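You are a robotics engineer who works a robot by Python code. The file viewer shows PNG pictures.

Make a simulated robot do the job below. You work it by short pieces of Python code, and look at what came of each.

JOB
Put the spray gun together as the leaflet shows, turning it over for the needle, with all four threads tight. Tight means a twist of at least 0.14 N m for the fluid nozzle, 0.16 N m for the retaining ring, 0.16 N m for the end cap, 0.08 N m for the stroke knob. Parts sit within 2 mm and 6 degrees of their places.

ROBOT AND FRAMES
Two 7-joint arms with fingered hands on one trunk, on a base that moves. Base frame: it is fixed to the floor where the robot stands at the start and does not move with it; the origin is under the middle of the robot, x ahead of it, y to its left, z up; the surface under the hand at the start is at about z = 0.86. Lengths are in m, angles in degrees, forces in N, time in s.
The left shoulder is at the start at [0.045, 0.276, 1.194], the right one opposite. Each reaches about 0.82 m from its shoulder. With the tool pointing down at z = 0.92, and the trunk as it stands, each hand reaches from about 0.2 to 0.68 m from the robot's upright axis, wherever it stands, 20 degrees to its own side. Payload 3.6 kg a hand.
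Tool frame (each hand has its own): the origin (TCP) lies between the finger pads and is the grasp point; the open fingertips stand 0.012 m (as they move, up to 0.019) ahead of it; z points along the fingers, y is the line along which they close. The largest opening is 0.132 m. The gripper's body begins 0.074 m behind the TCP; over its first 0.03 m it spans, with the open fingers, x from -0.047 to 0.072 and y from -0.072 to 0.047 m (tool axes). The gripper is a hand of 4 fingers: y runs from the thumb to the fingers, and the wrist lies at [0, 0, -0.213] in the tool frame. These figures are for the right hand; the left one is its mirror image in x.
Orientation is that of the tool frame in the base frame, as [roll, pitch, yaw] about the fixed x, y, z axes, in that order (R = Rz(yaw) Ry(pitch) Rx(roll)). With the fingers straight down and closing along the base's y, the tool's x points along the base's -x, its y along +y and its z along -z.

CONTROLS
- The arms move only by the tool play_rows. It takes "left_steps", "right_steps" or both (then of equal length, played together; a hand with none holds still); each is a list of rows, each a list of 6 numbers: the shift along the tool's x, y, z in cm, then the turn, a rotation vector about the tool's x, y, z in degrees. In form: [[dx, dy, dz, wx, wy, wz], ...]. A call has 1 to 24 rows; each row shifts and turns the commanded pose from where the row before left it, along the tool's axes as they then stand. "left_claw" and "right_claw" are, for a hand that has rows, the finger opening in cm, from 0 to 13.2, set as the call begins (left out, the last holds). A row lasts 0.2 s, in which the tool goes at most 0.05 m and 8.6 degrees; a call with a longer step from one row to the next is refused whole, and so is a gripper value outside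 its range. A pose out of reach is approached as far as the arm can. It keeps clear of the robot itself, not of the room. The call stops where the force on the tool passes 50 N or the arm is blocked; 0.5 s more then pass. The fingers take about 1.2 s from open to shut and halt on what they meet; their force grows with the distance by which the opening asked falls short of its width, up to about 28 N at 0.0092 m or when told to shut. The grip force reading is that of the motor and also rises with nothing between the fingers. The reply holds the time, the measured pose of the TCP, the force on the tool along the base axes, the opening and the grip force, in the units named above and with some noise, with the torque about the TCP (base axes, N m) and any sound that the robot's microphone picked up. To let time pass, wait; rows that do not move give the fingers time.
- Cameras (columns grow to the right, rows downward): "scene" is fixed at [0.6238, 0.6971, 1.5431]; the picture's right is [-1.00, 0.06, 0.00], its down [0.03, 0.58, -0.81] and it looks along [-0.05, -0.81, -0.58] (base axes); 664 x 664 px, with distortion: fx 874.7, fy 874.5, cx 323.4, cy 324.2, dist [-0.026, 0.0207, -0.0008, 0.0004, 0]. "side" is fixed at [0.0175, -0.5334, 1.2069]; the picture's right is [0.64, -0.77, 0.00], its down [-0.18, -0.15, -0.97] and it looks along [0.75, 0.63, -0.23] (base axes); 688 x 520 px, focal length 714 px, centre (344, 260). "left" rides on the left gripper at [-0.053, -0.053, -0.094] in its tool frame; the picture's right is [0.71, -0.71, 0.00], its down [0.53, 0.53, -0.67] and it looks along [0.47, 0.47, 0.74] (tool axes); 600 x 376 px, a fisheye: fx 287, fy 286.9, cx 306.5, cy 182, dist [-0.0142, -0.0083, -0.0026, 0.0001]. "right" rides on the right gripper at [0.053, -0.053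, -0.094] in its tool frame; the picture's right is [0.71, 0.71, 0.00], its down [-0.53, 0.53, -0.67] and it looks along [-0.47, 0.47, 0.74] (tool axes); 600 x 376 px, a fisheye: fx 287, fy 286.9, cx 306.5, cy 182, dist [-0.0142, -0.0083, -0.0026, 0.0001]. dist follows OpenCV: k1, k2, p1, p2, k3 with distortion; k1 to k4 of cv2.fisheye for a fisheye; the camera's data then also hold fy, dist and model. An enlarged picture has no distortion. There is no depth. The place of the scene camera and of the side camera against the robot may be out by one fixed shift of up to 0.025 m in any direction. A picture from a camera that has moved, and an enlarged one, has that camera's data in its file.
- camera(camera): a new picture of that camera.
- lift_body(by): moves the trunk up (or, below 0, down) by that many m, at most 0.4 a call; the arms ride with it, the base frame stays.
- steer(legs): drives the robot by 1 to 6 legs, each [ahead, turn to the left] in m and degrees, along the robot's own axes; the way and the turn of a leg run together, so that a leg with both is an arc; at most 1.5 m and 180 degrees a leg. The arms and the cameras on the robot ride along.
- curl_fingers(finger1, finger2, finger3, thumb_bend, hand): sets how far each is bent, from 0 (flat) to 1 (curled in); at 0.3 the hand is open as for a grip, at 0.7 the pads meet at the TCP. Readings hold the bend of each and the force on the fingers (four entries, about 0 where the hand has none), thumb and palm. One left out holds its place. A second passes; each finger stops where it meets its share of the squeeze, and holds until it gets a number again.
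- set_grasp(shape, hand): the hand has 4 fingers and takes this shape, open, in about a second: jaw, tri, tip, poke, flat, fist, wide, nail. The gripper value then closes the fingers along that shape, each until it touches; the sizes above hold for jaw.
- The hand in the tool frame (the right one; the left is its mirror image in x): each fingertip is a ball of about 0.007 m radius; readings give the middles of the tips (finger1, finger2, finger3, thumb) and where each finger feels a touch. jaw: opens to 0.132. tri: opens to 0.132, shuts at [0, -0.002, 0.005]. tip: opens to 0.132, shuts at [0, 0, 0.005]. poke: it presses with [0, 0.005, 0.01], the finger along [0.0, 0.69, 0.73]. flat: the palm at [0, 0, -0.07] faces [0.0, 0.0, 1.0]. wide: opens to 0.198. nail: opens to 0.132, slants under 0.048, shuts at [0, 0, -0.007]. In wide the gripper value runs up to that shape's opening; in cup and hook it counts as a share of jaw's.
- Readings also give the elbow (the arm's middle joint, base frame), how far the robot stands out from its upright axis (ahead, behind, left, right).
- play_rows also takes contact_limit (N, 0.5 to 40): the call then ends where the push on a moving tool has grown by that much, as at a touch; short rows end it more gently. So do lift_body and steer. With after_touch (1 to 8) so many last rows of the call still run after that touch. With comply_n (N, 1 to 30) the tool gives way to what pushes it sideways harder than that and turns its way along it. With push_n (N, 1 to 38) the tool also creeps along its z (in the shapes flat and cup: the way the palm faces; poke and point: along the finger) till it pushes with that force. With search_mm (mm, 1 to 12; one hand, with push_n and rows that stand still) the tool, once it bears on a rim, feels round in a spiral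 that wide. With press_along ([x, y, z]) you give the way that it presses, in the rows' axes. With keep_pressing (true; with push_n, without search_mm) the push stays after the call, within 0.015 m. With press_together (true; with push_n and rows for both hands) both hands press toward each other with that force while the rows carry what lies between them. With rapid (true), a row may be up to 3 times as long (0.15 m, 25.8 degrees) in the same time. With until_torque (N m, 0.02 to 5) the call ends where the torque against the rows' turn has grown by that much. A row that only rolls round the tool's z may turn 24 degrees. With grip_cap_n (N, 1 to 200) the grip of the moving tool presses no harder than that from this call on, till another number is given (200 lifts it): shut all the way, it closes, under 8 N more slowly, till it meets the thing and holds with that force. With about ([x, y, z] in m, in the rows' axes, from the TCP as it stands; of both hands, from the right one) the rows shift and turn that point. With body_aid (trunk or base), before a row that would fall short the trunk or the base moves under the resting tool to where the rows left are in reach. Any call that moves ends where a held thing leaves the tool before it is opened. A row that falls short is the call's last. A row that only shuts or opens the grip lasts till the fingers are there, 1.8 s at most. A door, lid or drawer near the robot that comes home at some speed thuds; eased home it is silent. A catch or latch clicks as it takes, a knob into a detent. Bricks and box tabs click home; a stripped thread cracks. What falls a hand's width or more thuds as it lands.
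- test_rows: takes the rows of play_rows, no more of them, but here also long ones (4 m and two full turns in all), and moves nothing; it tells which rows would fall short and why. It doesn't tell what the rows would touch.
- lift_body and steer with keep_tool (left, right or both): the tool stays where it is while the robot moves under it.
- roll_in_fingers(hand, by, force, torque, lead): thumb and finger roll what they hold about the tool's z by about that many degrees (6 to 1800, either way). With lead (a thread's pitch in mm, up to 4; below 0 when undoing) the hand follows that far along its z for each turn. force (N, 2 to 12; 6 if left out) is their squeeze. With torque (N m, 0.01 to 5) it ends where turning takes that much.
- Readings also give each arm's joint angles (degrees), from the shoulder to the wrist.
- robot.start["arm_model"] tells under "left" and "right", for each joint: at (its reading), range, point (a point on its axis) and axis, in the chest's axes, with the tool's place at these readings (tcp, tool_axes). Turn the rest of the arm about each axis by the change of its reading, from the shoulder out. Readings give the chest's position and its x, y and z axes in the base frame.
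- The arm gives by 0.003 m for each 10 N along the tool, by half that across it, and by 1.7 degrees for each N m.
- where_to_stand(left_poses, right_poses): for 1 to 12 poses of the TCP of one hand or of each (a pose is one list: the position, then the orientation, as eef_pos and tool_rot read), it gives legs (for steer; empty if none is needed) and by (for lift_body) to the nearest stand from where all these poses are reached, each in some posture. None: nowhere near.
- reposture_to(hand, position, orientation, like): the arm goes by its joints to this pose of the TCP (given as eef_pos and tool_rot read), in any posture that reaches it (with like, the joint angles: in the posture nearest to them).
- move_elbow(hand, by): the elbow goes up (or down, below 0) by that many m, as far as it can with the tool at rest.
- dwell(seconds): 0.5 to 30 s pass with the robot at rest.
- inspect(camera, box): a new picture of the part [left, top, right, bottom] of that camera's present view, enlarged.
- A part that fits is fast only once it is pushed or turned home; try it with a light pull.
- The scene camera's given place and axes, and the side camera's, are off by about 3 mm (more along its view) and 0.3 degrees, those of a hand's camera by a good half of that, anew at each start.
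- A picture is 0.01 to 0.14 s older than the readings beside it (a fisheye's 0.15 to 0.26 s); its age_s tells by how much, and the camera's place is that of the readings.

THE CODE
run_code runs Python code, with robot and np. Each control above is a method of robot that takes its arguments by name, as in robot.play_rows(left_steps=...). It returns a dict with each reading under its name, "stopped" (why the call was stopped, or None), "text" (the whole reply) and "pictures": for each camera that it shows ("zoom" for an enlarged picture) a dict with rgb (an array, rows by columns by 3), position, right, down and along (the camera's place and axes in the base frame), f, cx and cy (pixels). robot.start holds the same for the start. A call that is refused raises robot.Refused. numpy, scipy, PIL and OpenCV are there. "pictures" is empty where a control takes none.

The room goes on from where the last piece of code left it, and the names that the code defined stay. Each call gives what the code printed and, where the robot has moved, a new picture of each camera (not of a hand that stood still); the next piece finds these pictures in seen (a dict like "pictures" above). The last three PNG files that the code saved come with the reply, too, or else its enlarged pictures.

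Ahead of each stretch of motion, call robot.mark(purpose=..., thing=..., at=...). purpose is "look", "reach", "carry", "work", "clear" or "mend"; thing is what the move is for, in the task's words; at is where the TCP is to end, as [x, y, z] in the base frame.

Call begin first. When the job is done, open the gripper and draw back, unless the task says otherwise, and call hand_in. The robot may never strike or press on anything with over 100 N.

Request:
begin()

```text
The code runs in /workdir/runs/start0.
clock: 0.0
left_eef_pos: [0.4172, 0.1965, 1.1952]
left_tool_rot: [-180.0, -0.1, 180.0]
left_wrist_force: [1.0, 0.0, 0.6]
left_wrist_torque: [0.04, -0.02, -0.03]
left_gripper_width: 0.1319
left_grasp_force: 0.1
left_shape: jaw
left_bend: [0.3, 0.3, 0.3, 0.3]
left_finger forces: [0.0, 0.0, 0.1, 0.1, 0.0, 0.0]
left_fingertips: [[-0.0726, 0.0002, 0.0046], [0.0001, 0.0734, 0.005], [0.0727, -0.0001, 0.0049], [0.0001, -0.0727, 0.0048]]
left_joint angles: [94.8, 54.7, -49.9, 98.2, -71.3, 115.2, -19.5]
left_elbow: [0.3055, 0.4284, 1.2781]
right_eef_pos: [0.4775, -0.1492, 1.2227]
right_tool_rot: [180.0, 0.1, 179.9]
right_wrist_force: [0.8, -0.5, 0.2]
right_wrist_torque: [-0.02, 0.01, 0.0]
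right_gripper_width: 0.1322
right_grasp_force: 0.0
right_shape: jaw
right_bend: [0.3, 0.3, 0.3, 0.3]
right_finger forces: [0.1, 0.0, 0.0, 0.1, 0.0, 0.1]
right_fingertips: [[0.0726, -0.0006, 0.0043], [-0.0003, 0.0724, 0.0055], [-0.0721, -0.0008, 0.0048], [-0.0002, -0.0729, 0.0051]]
right_joint angles: [104.1, 43.2, -57.2, 76.0, 104.3, -115.2, -29.0]
right_elbow: [0.3241, -0.3572, 1.3057]
trunk travel left (down, up): [-0.45, 0.226]
robot x, y, heading: [0.0027, -0.0021, -0.1]
stands out: [0.557, 0.251, 0.501, 0.433]
chest position: [0.0068, -0.0007, 1.1725]
chest axes: [[0.9998, 0.0, -0.0219], [0.0, 1.0, 0.0], [0.0219, 0.0, 0.9998]]
at 0 s; pictures: scene, right, left, side
```

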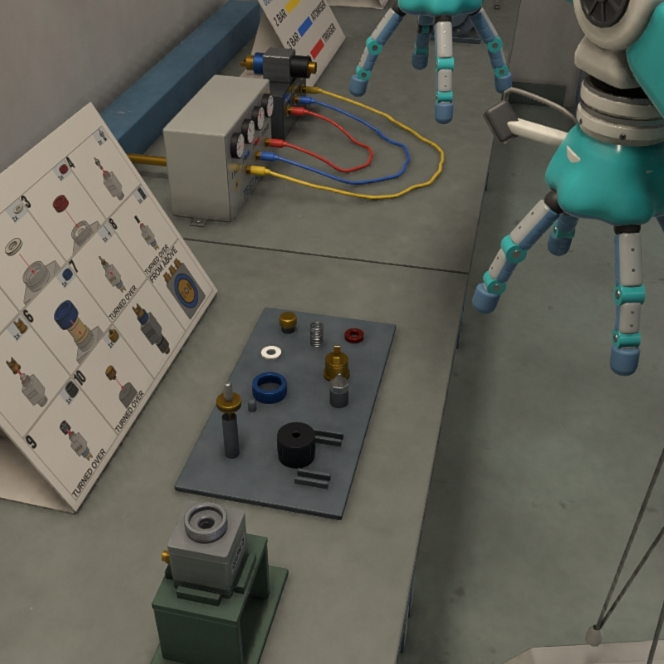

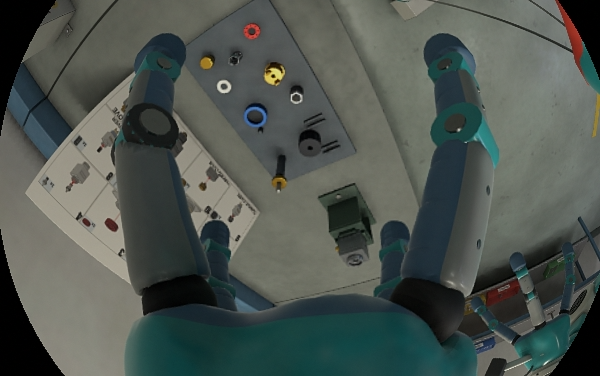

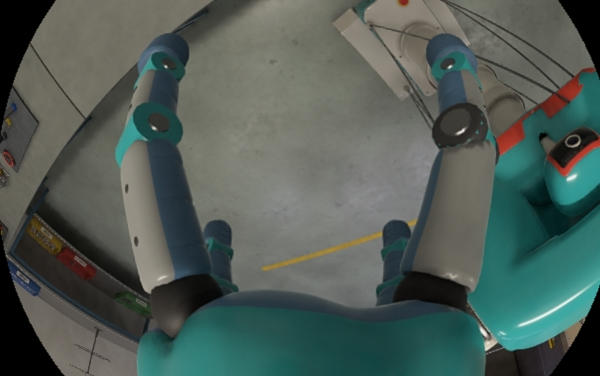

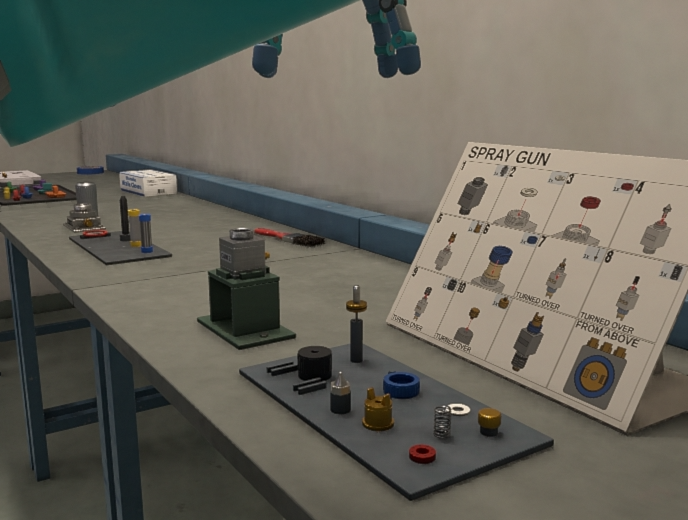

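```python
from PIL import Image
import cv2, os
def save(p,name):
    Image.fromarray(np.asarray(p['rgb']).astype('uint8')).save(name)
r=robot.inspect(camera='side', box=[380,130,688,440])
print(r['text']); print({k:(v if k!='rgb' else v.shape) for k,v in r['pictures']['zoom'].items()})
save(r['pictures']['zoom'],'a.png')
print(robot.start.keys())
for k,v in robot.start['pictures'].items(): print(k,{a:(b if a!='rgb' else b.shape) for a,b in v.items()})
print(robot.start['arm_model'])
```

```text
1.68 times; it has an f, cx and cy of its own
{'position': array([ 0.0175, -0.5334,  1.2069]), 'right': array([ 0.6425, -0.7663,  0.    ]), 'down': array([-0.1763, -0.1478, -0.9732]), 'along': array([ 0.7458,  0.6252, -0.23  ]), 'f': 1198.3, 'cx': 111.0, 'cy': 218.1, 'age_s': 0.102, 'rgb': (520, 688, 3)}
dict_keys(['stopped', 'text', 'clock', 'left_eef_pos', 'left_tool_rot', 'left_wrist_force', 'left_wrist_torque', 'left_gripper_width', 'left_grasp_force', 'left_shape', 'left_bend', 'left_finger forces', 'left_fingertips', 'left_joint angles', 'left_elbow', 'right_eef_pos', 'right_tool_rot', 'right_wrist_force', 'right_wrist_torque', 'right_gripper_width', 'right_grasp_force', 'right_shape', 'right_bend', 'right_finger forces', 'right_fingertips', 'right_joint angles', 'right_elbow', 'trunk travel left (down, up)', 'robot x, y, heading', 'stands out', 'chest position', 'chest axes', 'pictures', 'arm_model'])
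scene {'position': array([0.6238, 0.6971, 1.5431]), 'right': array([-0.9982,  0.0593,  0.    ]), 'down': array([ 0.0345,  0.5807, -0.8134]), 'along': array([-0.0483, -0.812 , -0.5817]), 'f': 874.7, 'cx': 323.4, 'cy': 324.2, 'fy': 874.5, 'dist': array([-0.026 ,  0.0207, -0.0008,  0.0004,  0.    ]), 'model': 'radial', 'age_s': 0.118, 'rgb': (664, 664, 3)}
right {'position': array([ 0.423 , -0.2005,  1.316 ]), 'right': array([-0.7056,  0.7086,  0.    ]), 'down': array([0.5275, 0.5252, 0.6677]), 'along': array([ 0.4731,  0.4712, -0.7445]), 'f': 287.0, 'cx': 306.5, 'cy': 182.0, 'fy': 286.9, 'dist': array([-0.0142, -0.0083, -0.0026,  0.0001]), 'model': 'fisheye', 'age_s': 0.218, 'rgb': (376, 600, 3)}
left {'position': array([0.4724, 0.1433, 1.2882]), 'right': array([-0.7075, -0.7067,  0.0012]), 'down': array([-0.5249,  0.5266,  0.6687]), 'along': array([-0.4732,  0.4725, -0.7435]), 'f': 287.0, 'cx': 306.5, 'cy': 182.0, 'fy': 286.9, 'dist': array([-0.0142, -0.0083, -0.0026,  0.0001]), 'model': 'fisheye', 'age_s': 0.198, 'rgb': (376, 600, 3)}
side {'position': array([ 0.0175, -0.5334,  1.2069]), 'right': array([ 0.6425, -0.7663,  0.    ]), 'down': array([-0.1763, -0.1478, -0.9732]), 'along': array([ 0.7458,  0.6252, -0.23  ]), 'f': 714.3, 'cx': 344.0, 'cy': 260.0, 'age_s': 0.102, 'rgb': (520, 688, 3)}
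{'left': {'at': [94.78, 54.69, -49.85, 98.2, -71.29, 115.21, -19.5], 'range': [[-66.0, 170.0], [-23.0, 147.0], [-147.0, 147.0], [2.0, 144.0], [-164.0, 164.0], [-115.0, 115.0], [-172.0, 172.0]], 'point': [[0.0188, 0.2146, 0.0015], [0.0388, 0.2762, 0.0223], [0.1128, 0.3288, 0.0451], [0.2973, 0.4288, 0.1121], [0.3488, 0.3631, 0.161], [0.4062, 0.1961, 0.2457], [0.4074, 0.1961, 0.1907]], 'axis': [[0.0003, -0.9553, -0.2955], [-0.0842, -0.2945, 0.9519], [-0.7903, -0.5621, -0.2438], [0.4556, -0.2732, -0.8472], [-0.2927, 0.8528, -0.4324], [0.9424, 0.3339, 0.0206], [-0.0218, 0.0, 0.9998]], 'slides': [False, False, False, False, False, False, False], 'tcp': [0.4108, 0.1961, 0.0328], 'tool_axes': [[-0.9998, 0.0, -0.0218], [0.0, 1.0, 0.0], [0.0218, 0.0, -0.9998]]}, 'right': {'at': [104.1, 43.22, -57.23, 75.97, 104.32, -115.21, -28.99], 'range': [[-66.0, 170.0], [-23.0, 147.0], [-147.0, 147.0], [2.0, 144.0], [-164.0, 164.0], [-115.0, 115.0], [-172.0, 172.0]], 'point': [[0.0188, -0.2146, 0.0015], [0.0383, -0.2752, 0.0254], [0.1198, -0.3084, 0.0572], [0.3166, -0.3595, 0.142], [0.3793, -0.3031, 0.1892], [0.4636, -0.1483, 0.2745], [0.4648, -0.1483, 0.2196]], 'axis': [[-0.0003, -0.9553, 0.2955], [0.2445, -0.2866, -0.9263], [0.8711, -0.3546, 0.3397], [-0.4361, -0.2407, 0.8671], [0.4302, 0.7906, 0.4358], [0.8737, -0.4861, 0.0193], [0.0222, 0.0002, -0.9998]], 'slides': [False, False, False, False, False, False, False], 'tcp': [0.4683, -0.1482, 0.0617], 'tool_axes': [[-0.9998, 0.0016, -0.0222], [0.0016, 1.0, 0.0003], [0.0222, 0.0002, -0.9998]]}}
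at 0 s; pictures: a.png
```

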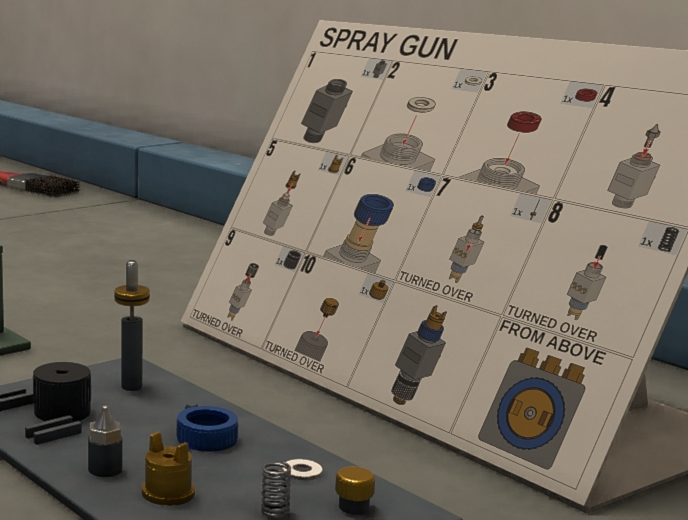

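```python
def zoom(cam,box,name=None):
    r=robot.inspect(camera=cam, box=box)
    p=r['pictures']['zoom']
    if name: save(p,name)
    return p
zoom('side',[440,155,570,255],'a.png')
zoom('side',[555,160,688,265],'b.png')
zoom('side',[410,210,540,310],'c.png')
```

```text
at 0 s; pictures: a.png, b.png, c.png
```

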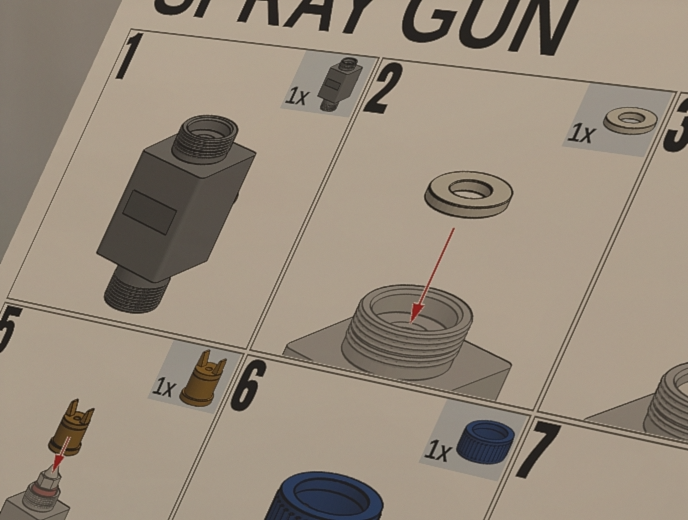

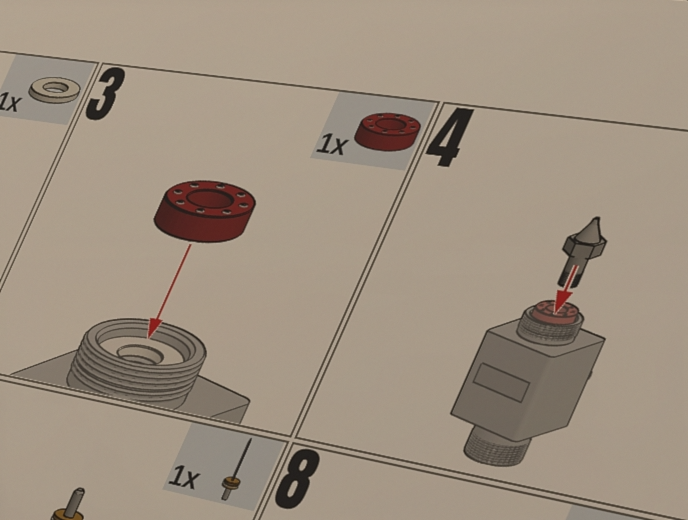

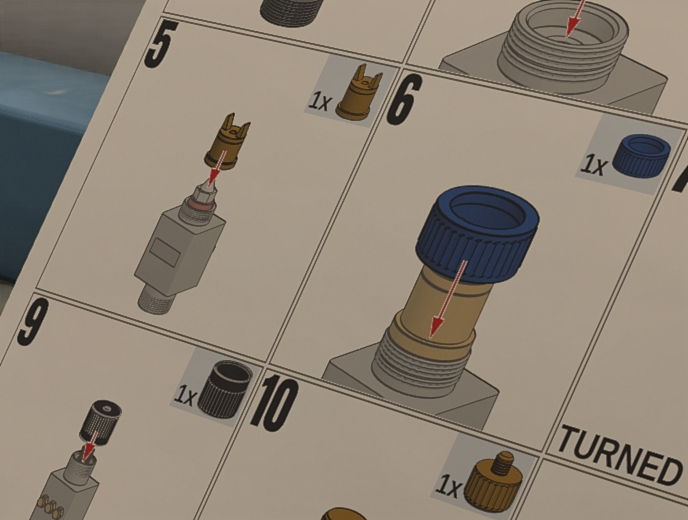

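```python
zoom('side',[520,225,680,345],'a.png')
zoom('side',[385,255,520,365],'b.png')
zoom('side',[490,300,660,425],'c.png')
```

```text
at 0 s; pictures: a.png, b.png, c.png
```

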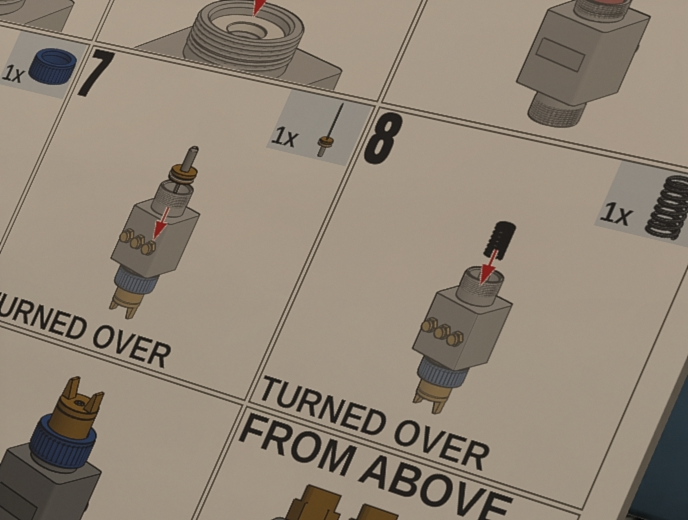

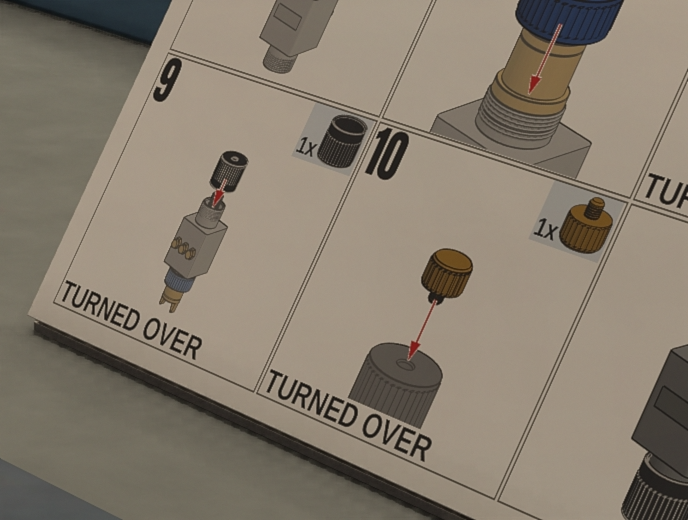

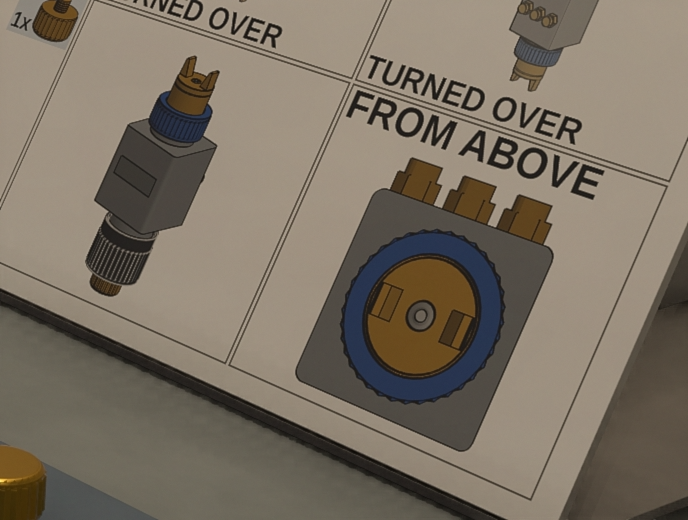

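```python
zoom('side',[180,215,340,355],'a.png')
zoom('side',[255,275,425,435],'b.png')
zoom('side',[350,355,520,480],'c.png')
```

```text
at 0 s; pictures: a.png, b.png, c.png
```

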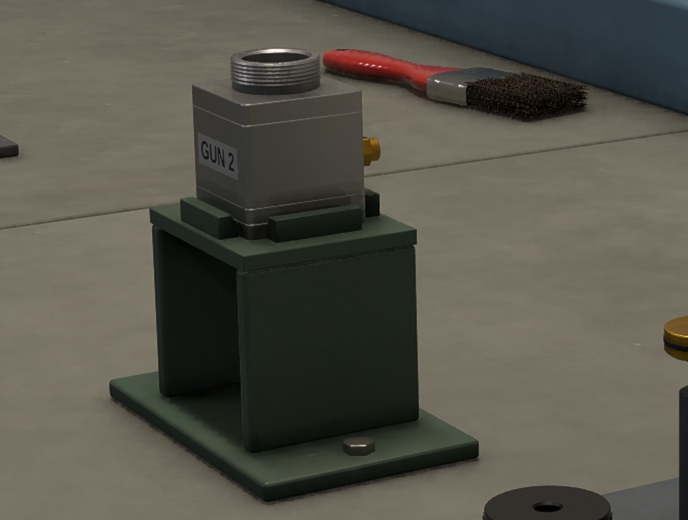

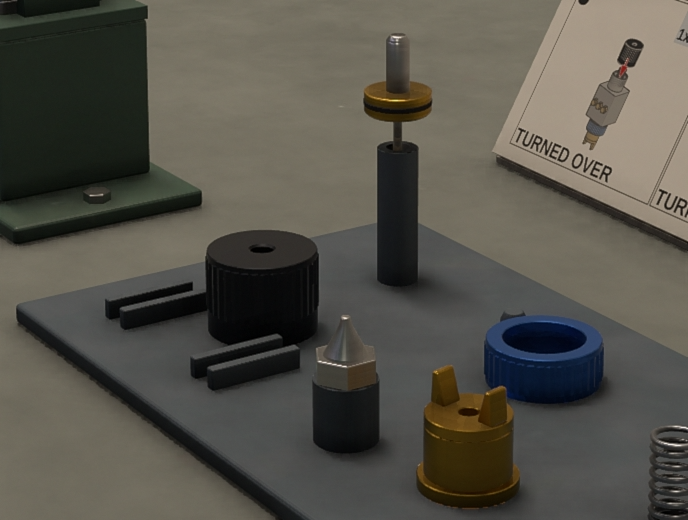

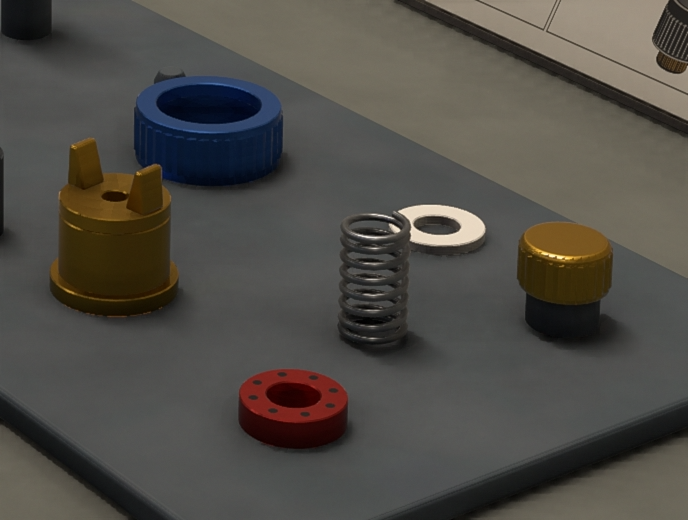

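```python
zoom('scene',[135,490,305,660],'a.png')
zoom('scene',[205,365,355,505],'b.png')
zoom('scene',[245,295,375,425],'c.png')
```

```text
at 0 s; pictures: a.png, b.png, c.png
```

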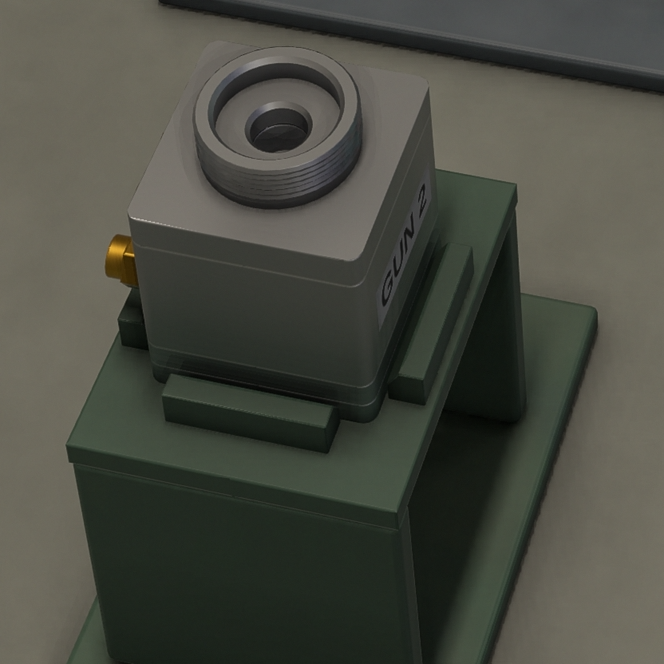

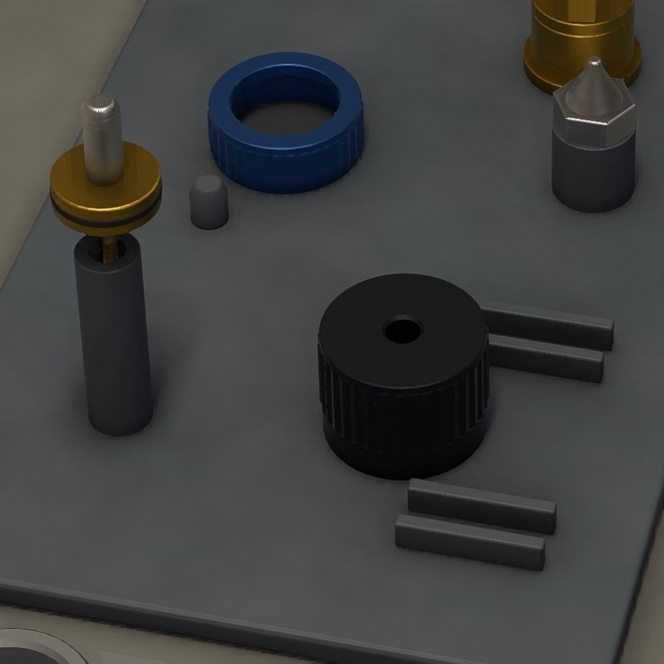

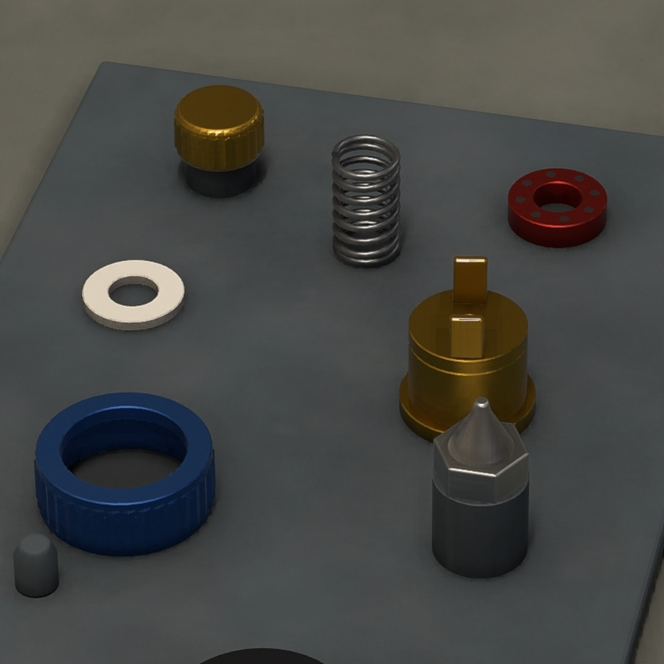

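```python
from scipy.spatial.transform import Rotation as Rot
from scipy.optimize import least_squares
np.set_printoptions(precision=4,suppress=True,linewidth=160)
def camR(p):
    R=np.array([p['right'],p['down'],p['along']],float)
    U,S,Vt=np.linalg.svd(R); return U@Vt
def proj(p,X):
    X=np.atleast_2d(np.asarray(X,float))
    c=(X-np.asarray(p['position']))@camR(p).T
    f=p['f']; fy=p.get('fy',f); m=p.get('model')
    if m=='fisheye':
        r=np.hypot(c[:,0],c[:,1]); th=np.arctan2(r,c[:,2]); k=p['dist']
        td=th*(1+k[0]*th**2+k[1]*th**4+k[2]*th**6+k[3]*th**8)
        x=c[:,0]/np.maximum(r,1e-12)*td; y=c[:,1]/np.maximum(r,1e-12)*td
    else:
        x=c[:,0]/c[:,2]; y=c[:,1]/c[:,2]
        if m=='radial':
            k1,k2,p1,p2,k3=p['dist']; r2=x*x+y*y; g=1+k1*r2+k2*r2**2+k3*r2**3
            x,y=x*g+2*p1*x*y+p2*(r2+2*x*x), y*g+p1*(r2+2*y*y)+2*p2*x*y
    return np.c_[f*x+p['cx'],fy*y+p['cy']]
def ray(p,uv):
    f=p['f']; fy=p.get('fy',f); m=p.get('model')
    x=(uv[0]-p['cx'])/f; y=(uv[1]-p['cy'])/fy
    if m=='fisheye':
        td=np.hypot(x,y); k=p['dist']; th=td
        for i in range(30): th=td/(1+k[0]*th**2+k[1]*th**4+k[2]*th**6+k[3]*th**8)
        d=np.array([x/td*np.sin(th),y/td*np.sin(th),np.cos(th)])
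    elif m=='radial':
        q=cv2.undistortPoints(np.array([[[x,y]]],float),np.eye(3),np.asarray(p['dist'],float))[0,0]
        d=np.array([q[0],q[1],1])
    else: d=np.array([x,y,1.])
    d=camR(p).T@d
    return np.asarray(p['position'],float),d/np.linalg.norm(d)
def tri(*obs):
    A=np.zeros((3,3));b=np.zeros(3);rs=[]
    for p,uv in obs:
        o,d=ray(p,uv);M=np.eye(3)-np.outer(d,d);A+=M;b+=M@o;rs.append((o,M))
    X=np.linalg.solve(A,b)
    return X,[round(float(np.linalg.norm(M@(X-o)))*1000,2) for o,M in rs]
def onz(p,uv,z):
    o,d=ray(p,uv); return o+d*(z-o[2])/d[2]
S0=robot.start['pictures']
zs1=zoom('side',[180,215,340,355]); zs2=zoom('side',[255,275,425,435]); zs3=zoom('side',[350,355,520,480])
zc1=zoom('scene',[135,490,305,660]); zc2=zoom('scene',[205,365,355,505]); zc3=zoom('scene',[245,295,375,425])
pts={'bodytop':((zs1,(275,56)),(zc1,(278,107))),
'needletop':((zs2,(398,36)),(zc2,(101,101))),
'endcaptop':((zs2,(262,248)),(zc2,(403,329))),
'nozzletip':((zs2,(345,317)),(zc2,(595,60))),
'ringtop':((zs3,(208,102)),(zc3,(125,447))),
'washer':((zs3,(437,225)),(zc3,(133,290))),
'knobtop':((zs3,(565,241)),(zc3,(219,111))),
'baffle':((zs3,(293,394)),(zc3,(557,196))),
'springtop':((zs3,(375,226)),(zc3,(366,154))),
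'aircaptop':((zs3,(115,195)),(zc3,(468,322))),
}
for k,v in pts.items(): print(k,*tri(*v))
zr=zoom('right',[180,0,380,200],'a.png'); zr2=zoom('right',[300,170,400,280],'b.png')
print({k:v for k,v in zr.items() if k!='rgb'})
```

```text
bodytop [0.6884 0.2186 1.0152] [0.56, 0.56]
needletop [0.6799 0.0006 0.9734] [1.0, 1.0]
endcaptop [0.6113 0.0087 0.9059] [1.09, 1.09]
nozzletip [ 0.5586 -0.0762  0.9179] [1.39, 1.39]
ringtop [ 0.6391 -0.0981  0.8911] [1.01, 1.01]
washer [ 0.6367 -0.1742  0.8779] [1.3, 1.3]
knobtop [ 0.6141 -0.2232  0.8964] [1.09, 1.09]
baffle [ 0.53   -0.2007  0.8823] [1.63, 1.63]
springtop [ 0.5783 -0.1913  0.9039] [1.61, 1.61]
aircaptop [ 0.5578 -0.1276  0.9004] [1.45, 1.45]
{'position': array([ 0.423 , -0.2005,  1.316 ]), 'right': array([-0.7056,  0.7086,  0.    ]), 'down': array([0.5275, 0.5252, 0.6677]), 'along': array([ 0.4731,  0.4712, -0.7445]), 'f': 679.2, 'cx': 387.3, 'cy': 553.9, 'age_s': 0.218}
at 0 s; pictures: a.png, b.png
```

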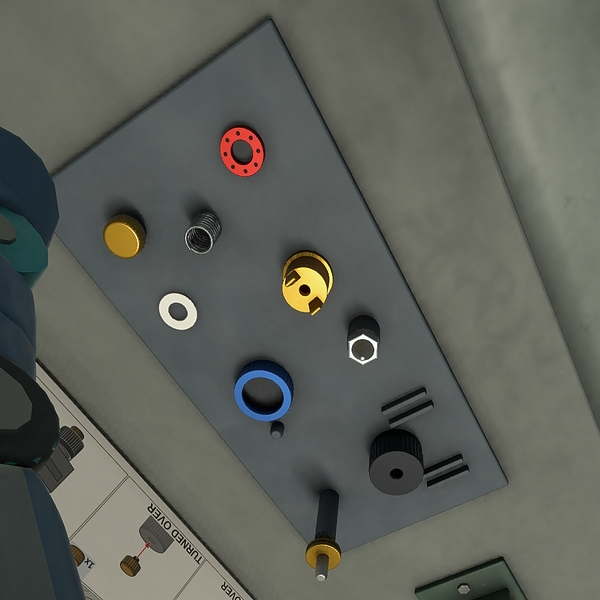

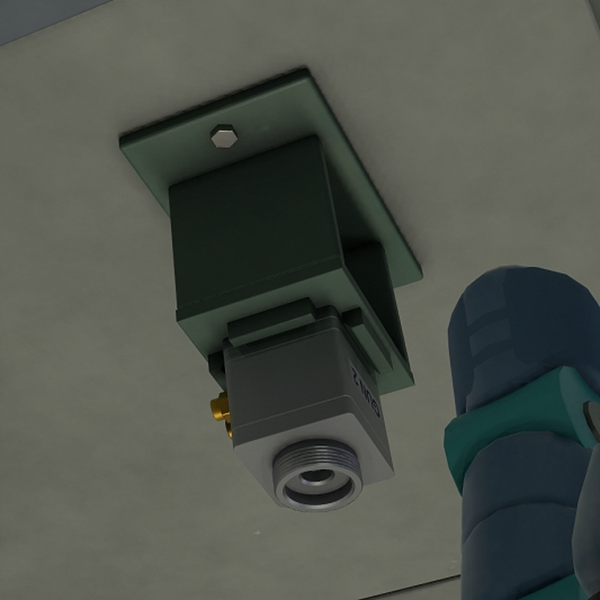

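```python
def toolR(r,h): return Rot.from_euler('xyz',r[h+'_tool_rot'],degrees=True).as_matrix()
def tips(r,h): return np.asarray(r[h+'_eef_pos'])+np.asarray(r[h+'_fingertips'])@toolR(r,h).T
from PIL import ImageDraw
def over(p,Xs,name,col=(255,0,0),lines=None):
    im=Image.fromarray(np.asarray(p['rgb']).astype('uint8')); d=ImageDraw.Draw(im)
    if Xs is not None and len(Xs):
        for u,v in proj(p,Xs): d.line([u-4,v,u+4,v],fill=col); d.line([u,v-4,u,v+4],fill=col)
    for L in (lines or []):
        d.line([tuple(q) for q in proj(p,L)],fill=(0,255,0))
    im.save(name)
st=robot.start
TL=tips(st,'left');TR=tips(st,'right');print(TL,TR)
f1=zoom('scene',[460,200,660,400]); f2=zoom('scene',[335,0,525,150]); f3=zoom('side',[240,0,440,100])
over(f1,TL,'a.png');over(f2,TR,'b.png');over(f3,np.r_[TL,TR],'c.png')
print(proj(f1,TL),proj(f2,TR),proj(f3,np.r_[TL,TR]))
```

```text
[[0.4898 0.1967 1.1905]
 [0.4171 0.2699 1.1902]
 [0.3445 0.1964 1.1904]
 [0.4171 0.1238 1.1904]] [[ 0.4049 -0.1497  1.2183]
 [ 0.4779 -0.0768  1.2172]
 [ 0.5496 -0.1501  1.218 ]
 [ 0.4776 -0.2221  1.2176]]
[[ 35.1191 372.5827]
 [478.691  575.4055]
 [699.6223 349.245 ]
 [279.9362 186.1203]] [[537.4969 394.6726]
 [327.7312 502.7291]
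 [ 41.9158 405.7963]
 [255.0326 316.32  ]] [[-416.6419  364.6283]
 [-738.882   366.0174]
 [-861.108   372.6645]
 [-493.4914  372.0343]
 [ 146.8962  259.006 ]
 [ 145.644   272.0643]
 [ 544.4386  269.2638]
 [ 619.5978  263.1066]]
at 0 s; pictures: a.png, b.png, c.png
```

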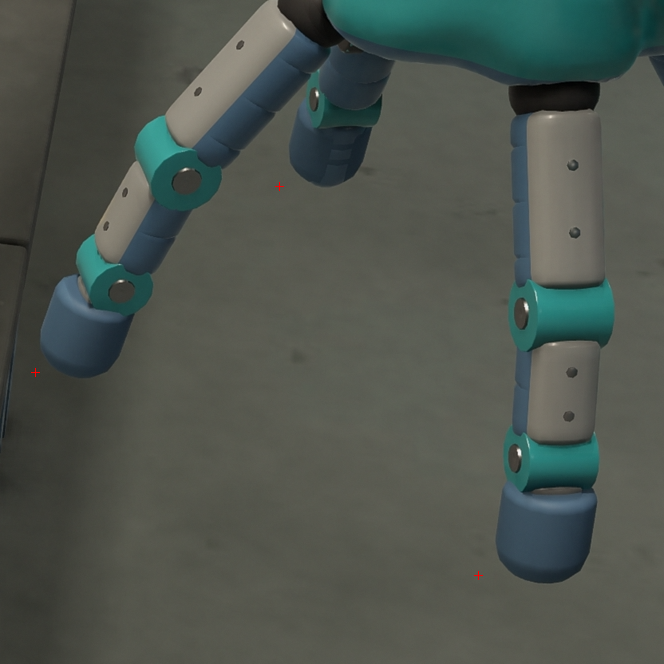

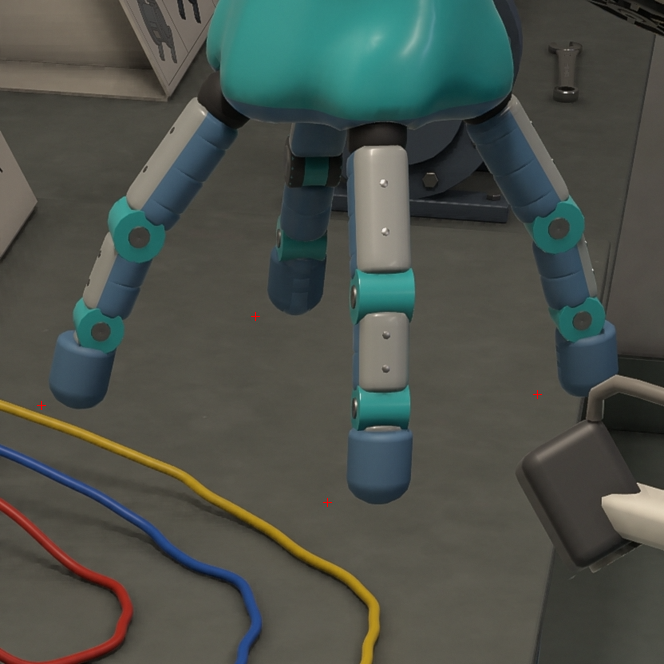

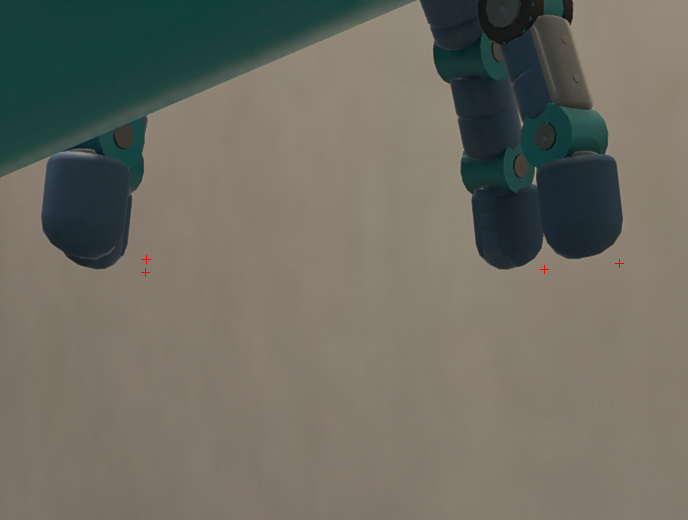

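```python
def corr(p,dp,dr):
    q=dict(p); R=Rot.from_rotvec(dr).as_matrix()
    q['position']=np.asarray(p['position'])+dp
    for k in('right','down','along'): q[k]=R@np.asarray(p[k])
    return q
OBS={'bodytop':[('side',zs1,(275,56)),('scene',zc1,(278,107)),('right',zr2,(318,487))],
'needletop':[('side',zs2,(398,36)),('scene',zc2,(101,101)),('right',zr,(321,575))],
'endcaptop':[('side',zs2,(262,248)),('scene',zc2,(403,329)),('right',zr,(396,474))],
'nozzletip':[('side',zs2,(345,317)),('scene',zc2,(595,60)),('right',zr,(362,357))],
'ringtop':[('side',zs3,(208,102)),('scene',zc3,(125,447)),('right',zr,(263,394))],
'washer':[('side',zs3,(437,225)),('scene',zc3,(133,290)),('right',zr,(178,311))],
'knobtop':[('side',zs3,(565,241)),('scene',zc3,(219,111)),('right',zr,(123,238))],
'baffle':[('side',zs3,(293,394)),('scene',zc3,(557,196)),('right',zr,(242,151))],
'springtop':[('side',zs3,(375,226)),('scene',zc3,(366,154)),('right',zr,(201,239))],
'aircaptop':[('side',zs3,(115,195)),('scene',zc3,(468,322)),('right',zr,(304,291))],
'bolt':[('side',zs1,(359,441)),('right',zr2,(224,136))],
'st_fr':[('side',zs1,(243,256)),('scene',zc1,(517,184)),('right',zr2,(360,311))],
'st_fl':[('side',zs1,(149,208)),('scene',zc1,(397,514)),('right',zr2,(414,385))],
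'st_br':[('side',zs1,(416,229)),('right',zr2,(178,321))],
}
del OBS['st_fr'][2]
FOBS=[('scene',f1,TL[0],(84,335)),('scene',f1,TL[1],(545,534)),('scene',f1,TL[3],(325,150)),
('scene',f2,TR[0],(588,366)),('scene',f2,TR[1],(379,471)),('scene',f2,TR[2],(79,379)),('scene',f2,TR[3],(296,287)),
('side',f3,TR[0],(85,216)),('side',f3,TR[2],(507,234)),('side',f3,TR[3],(581,218))]
names=list(OBS)
def unpack(x):
    return {'scene':(x[0:3]+x[3:6],x[6:9]),'side':(x[0:3]+x[9:12],x[12:15]),'right':(x[15:18],x[18:21])}
def res(x):
    C=unpack(x); out=[x[0:3]/0.02,x[3:6]/0.003,x[6:9]/0.004,x[9:12]/0.003,x[12:15]/0.004,x[15:18]/0.0015,x[18:21]/0.003,[(x[21]-0.002)/0.002]]
    for i,n in enumerate(names):
        X=x[22+3*i:25+3*i]
        for c,p,uv in OBS[n]: out.append((proj(corr(p,*C[c]),X)[0]-uv)/1.2)
    for c,p,X,uv in FOBS: out.append((proj(corr(p,*C[c]),X+[0,0,x[21]])[0]-uv)/3)
    return np.concatenate(out)
x0=np.r_[np.zeros(22),np.concatenate([tri(*[(p,uv) for c,p,uv in OBS[n]])[0] for n in names])]
s=least_squares(res,x0,x_scale=0.001); CAL=unpack(s.x); print(CAL,s.x[21]); print(np.round(s.fun,1))
P={n:s.x[22+3*i:25+3*i] for i,n in enumerate(names)}
for n in names: print(n,P[n])
```

```text
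{'scene': (array([ 0.0125,  0.0027, -0.0049]), array([ 0.0022, -0.0005, -0.0005])), 'side': (array([ 0.0194, -0.001 , -0.0072]), array([0.0015, 0.0029, 0.0049])), 'right': (array([-0.0004, -0.0011,  0.0008]), array([-0.0044,  0.0001,  0.0062]))} 0.0006260456345183664
[ 0.8  0.  -0.3 -1.1  0.6  0.4  0.6 -0.1 -0.1  1.2 -0.6 -0.4  0.4  0.7  1.2 -0.3 -0.7  0.5 -1.5  0.   2.1 -0.7 -0.2  0.1 -0.1 -0.1  0.  -0.1  0.5 -0.2  0.6
  0.4 -0.7  1.  -0.2 -0.  -0.3 -0.1  0.4 -0.6  0.1  0.3 -0.  -0.2  0.5  0.5 -0.1  0.5  0.  -0.3  0.1  1.   0.4 -0.4  0.2  0.4  0.1 -0.3 -0.3  0.5 -0.1 -0.5
 -0.3  0.7  0.   0.1  0.  -0.1  0.1  0.3  0.1 -0.6  0.6  0.9 -1.6 -0.3 -0.1 -0.3 -0.5  0.1  0.6 -1.3  0.3  0.1  0.3  0.1 -0.3  0.2 -0.1 -0.1 -0.2 -0.1 -0.5
 -0.2  0.8 -0.6 -0.5 -0.1 -0.6 -0.1  2.8  0.1 -1.   0.4  2.4  0.5 -2.9 -0.6 -2.1 -0.   1.5 -1.1 -0.6  0.1  1.4  0.1  0.7 -0.5 -1.1  0.5]
bodytop [0.7017 0.22   1.0072]
needletop [0.693  0.0015 0.9654]
endcaptop [0.6246 0.0101 0.8981]
nozzletip [ 0.5718 -0.0752  0.9101]
ringtop [ 0.6522 -0.0968  0.8832]
washer [ 0.6499 -0.1727  0.8702]
knobtop [ 0.6271 -0.2219  0.8887]
baffle [ 0.5432 -0.1995  0.8747]
springtop [ 0.5915 -0.19    0.8962]
aircaptop [ 0.5712 -0.1264  0.8927]
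bolt [0.683  0.1594 0.871 ]
st_fr [0.6548 0.1884 0.9435]
st_fl [0.68   0.2729 0.9431]
st_br [0.724  0.1687 0.9431]
at 0 s; pictures: none, as the robot has not moved
```

```python
def fix(cam,p):
    return corr(p,*CAL[cam]) if cam in ('scene','side') else p
def zat(cam,X,half=55,name=None):
    p=fix(cam,S0[cam]); u,v=proj(p,X)[0]
    z=zoom(cam,[int(u-half),int(v-half),int(u+half),int(v+half)],name); return fix(cam,z)
def circ(c,r,n=60,R=None):
    t=np.linspace(0,2*np.pi,n); L=np.c_[r*np.cos(t),r*np.sin(t),0*t]
    if R is not None: L=L@R.T
    return np.asarray(c)+L
def dia(p,X,px):
    d=(np.asarray(X)-p['position'])@camR(p)[2]; return px*d/p['f']*1000
def zon(p,uv,xy):
    o,d=ray(p,uv); t=((np.asarray(xy[:2])-o[:2])@d[:2])/(d[:2]@d[:2]); return (o+t*d)[2]
c1,c2,c3=[fix('scene',z) for z in(zc1,zc2,zc3)]; s1,s2,s3=[fix('side',z) for z in(zs1,zs2,zs3)]
print('boss OD',dia(c1,P['bodytop'],167),'bore',dia(c1,P['bodytop'],128),'hole',dia(c1,P['bodytop'],66),dia(c1,P['bodytop'],54))
print('bore floor z',zon(c1,(278,127),P['bodytop']),'body top z',zon(s1,(275,86),P['bodytop']))
print('washer',dia(c3,P['washer'],102),dia(c3,P['washer'],50),'baffle',dia(c3,P['baffle'],99),dia(c3,P['baffle'],48))
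print('baffle bottom',zon(s3,(293,421),P['baffle']),'washer bottom',zon(s3,(437,233),P['washer']))
print('ring',dia(c3,P['ringtop'],180),dia(c3,P['ringtop'],129),zon(s3,(208,158),P['ringtop']))
print('aircap',dia(c3,P['aircaptop'],120),dia(c3,P['aircaptop'],136)*1.02,'horn top',zon(s3,(117,152),P['aircaptop']),'flange top',zon(s3,(114,274),P['aircaptop']),zon(s3,(114,287),P['aircaptop']))
print('nozzle',dia(c3,P['nozzletip'],96),'hex top',zon(s2,(346,354),P['nozzletip']),'hex bot',zon(s2,(346,378),P['nozzletip']),'holder bot',zon(s2,(346,439),P['nozzletip']))
print('knob',dia(c3,P['knobtop'],89),zon(s3,(564,284),P['knobtop']),zon(s3,(563,322),P['knobtop']))
print('spring',dia(c3,P['springtop'],68),zon(s3,(373,334),P['springtop']))
print('endcap',dia(c2,P['endcaptop'],170),dia(c2,P['endcaptop'],40),zon(s2,(262,326),P['endcaptop']))
print('needle stem',dia(c2,P['needletop'],37),'piston',dia(c2,P['needletop'],111),'rod',dia(c2,P['needletop'],14),[zon(s2,(398,v),P['needletop']) for v in(91,112,147,278)])
b1=zat('scene',P['bodytop']-[0,0,0.02],55,'a.png'); b2=zat('side',P['bodytop']-[0,0,0.03],43,'b.png')
zoom('right',[320,205,385,275],'c.png');
```

```text
boss OD 34.32265942728184 bore 26.307188064024405 hole 13.564643845512583 11.098344964510295
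bore floor z 1.0011895507657316 body top z 0.9955496880761001
washer 25.04947908001256 12.27915641177086 baffle 24.850354472441953 12.04865671391125
baffle bottom 0.8679276009631511 washer bottom 0.8677771405326575
ring 41.41181737236655 29.6784691168627 0.86665180732003
aircap 28.209743453296454 32.610463432010704 horn top 0.9041744198374319 flange top 0.871093452377546 0.8675286749846094
nozzle 21.457526792408427 hex top 0.8973532676482324 hex bot 0.8889555267908746 holder bot 0.8674157482866341
knob 22.458863421020226 0.8774557000125043 0.8673118354177303
spring 16.724381693581808 0.8675775834800574
endcap 41.054222764871405 9.659817121146213 0.867568962201192
needle stem 8.594170380208519 piston 25.782511140625562 rod 3.2518482519707907 [np.float64(0.9436297282541175), np.float64(0.9352796457106879), np.float64(0.921281409943655), np.float64(0.8679666409944808)]
at 0 s; pictures: a.png, b.png, c.png
```

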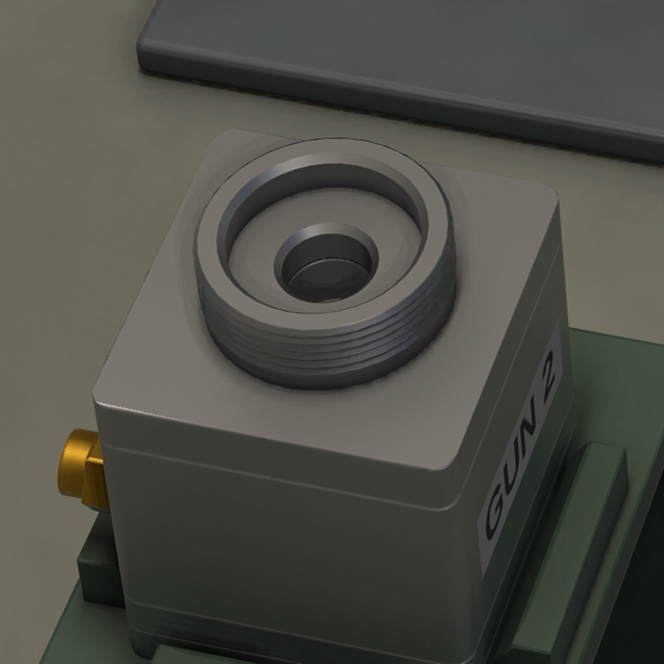

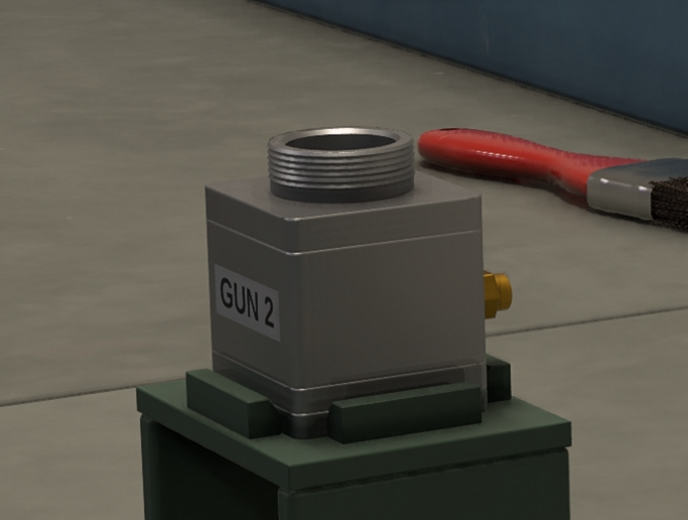

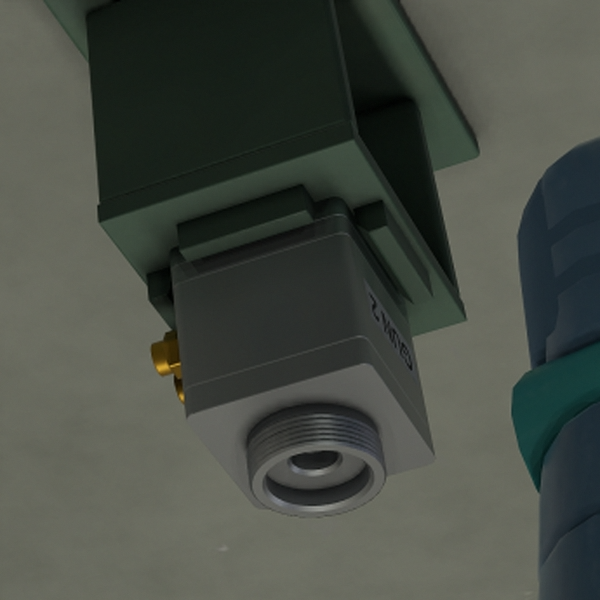

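```python
sc0=fix('scene',S0['scene']); sd0=fix('side',S0['side'])
cs=[onz(b1,uv,0.9955) for uv in[(222,125),(562,188),(452,475),(91,405)]]
print(np.array(cs),np.mean(cs,0))
for i in range(4):
    d=cs[(i+1)%4]-cs[i]; print(np.linalg.norm(d),np.degrees(np.arctan2(d[1],d[0])))
h=[onz(c3,uv,0.9042) for uv in[(470,259),(467,319)]]; d=h[1]-h[0]; print('horns',h,np.degrees(np.arctan2(d[1],d[0])))
print('edge',onz(sc0,(466,272),0.86),onz(sc0,(408,610),0.86))
print('leaflet',onz(sc0,(75,512),0.86),onz(sc0,(216,293),0.86),tri((sc0,(93,103)),(sd0,(760,160)))[0])
print('ports z',tri((b1,(64,462)),(b2,(505,292))))
print('wall top', zon(b2,(330,404),onz(b2,(330,441),0.9433)))
AM=robot.start['arm_model']
def fk(h,q):
    m=AM[h]; R=np.eye(3); t=np.zeros(3); pts=[]
    for i in range(7):
        a=np.array(m['axis'][i]); a/=np.linalg.norm(a); p=np.array(m['point'][i])
        pts.append(R@p+t)
        Ri=Rot.from_rotvec(a*np.radians(q[i]-m['at'][i])).as_matrix()
        t=R@(p-Ri@p)+t; R=R@Ri
    return R@np.array(m['tcp'])+t, R@np.array(m['tool_axes']).T, pts
p,R,pts=fk('right',AM['right']['at'])
print(np.linalg.norm(pts[3]-pts[1]),np.linalg.norm(pts[5]-pts[3]))
def down(yaw): return [180,0,180+yaw]
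poses=[[0.7017,0.22,1.01,180,0,180],[0.7017,0.22,1.13,180,0,180],[0.5432,-0.1995,0.875,180,0,180],[0.6271,-0.2219,0.885,180,0,180],[0.693,0.0015,1.04,180,0,180]]
r=robot.where_to_stand(right_poses=poses); print(r)
r=robot.camera(camera='scene'); print(r.keys(), r['text'])
```

```text
[[0.7184 0.1891 0.9955]
 [0.6711 0.2035 0.9955]
 [0.6847 0.2519 0.9955]
 [0.7323 0.2375 0.9955]] [0.7016 0.2205 0.9955]
0.04938505036473288 163.02424632711381
0.05019709955900136 74.3128850302508
0.04970469809542369 -16.77248754524532
0.05036724567022427 -106.05479950370679
horns [array([ 0.57  , -0.1357,  0.9042]), array([ 0.5724, -0.1128,  0.9042])] 84.11628056688686
edge [ 0.366  -0.3593  0.86  ] [0.5297 0.21   0.86  ]
leaflet [0.8543 0.072  0.86  ] [ 0.7256 -0.3261  0.86  ] [ 0.8663 -0.3834  1.1243]
ports z (array([0.7441, 0.2149, 0.9616]), [3.75, 3.75])
wall top 0.9520786020325357
0.31329369607446617 0.2894316672377092
{'stopped': None, 'text': 'legs: [[0.0, 36.9], [0.375, 0.0], [0.0, -36.9]]\nby: 0.0', 'legs': [[0.0, 36.9], [0.375, 0.0], [0.0, -36.9]], 'by': 0.0, 'pictures': {}}
dict_keys(['stopped', 'text', 'taken', 'pictures']) taken
at 0 s; pictures: scene, side
```

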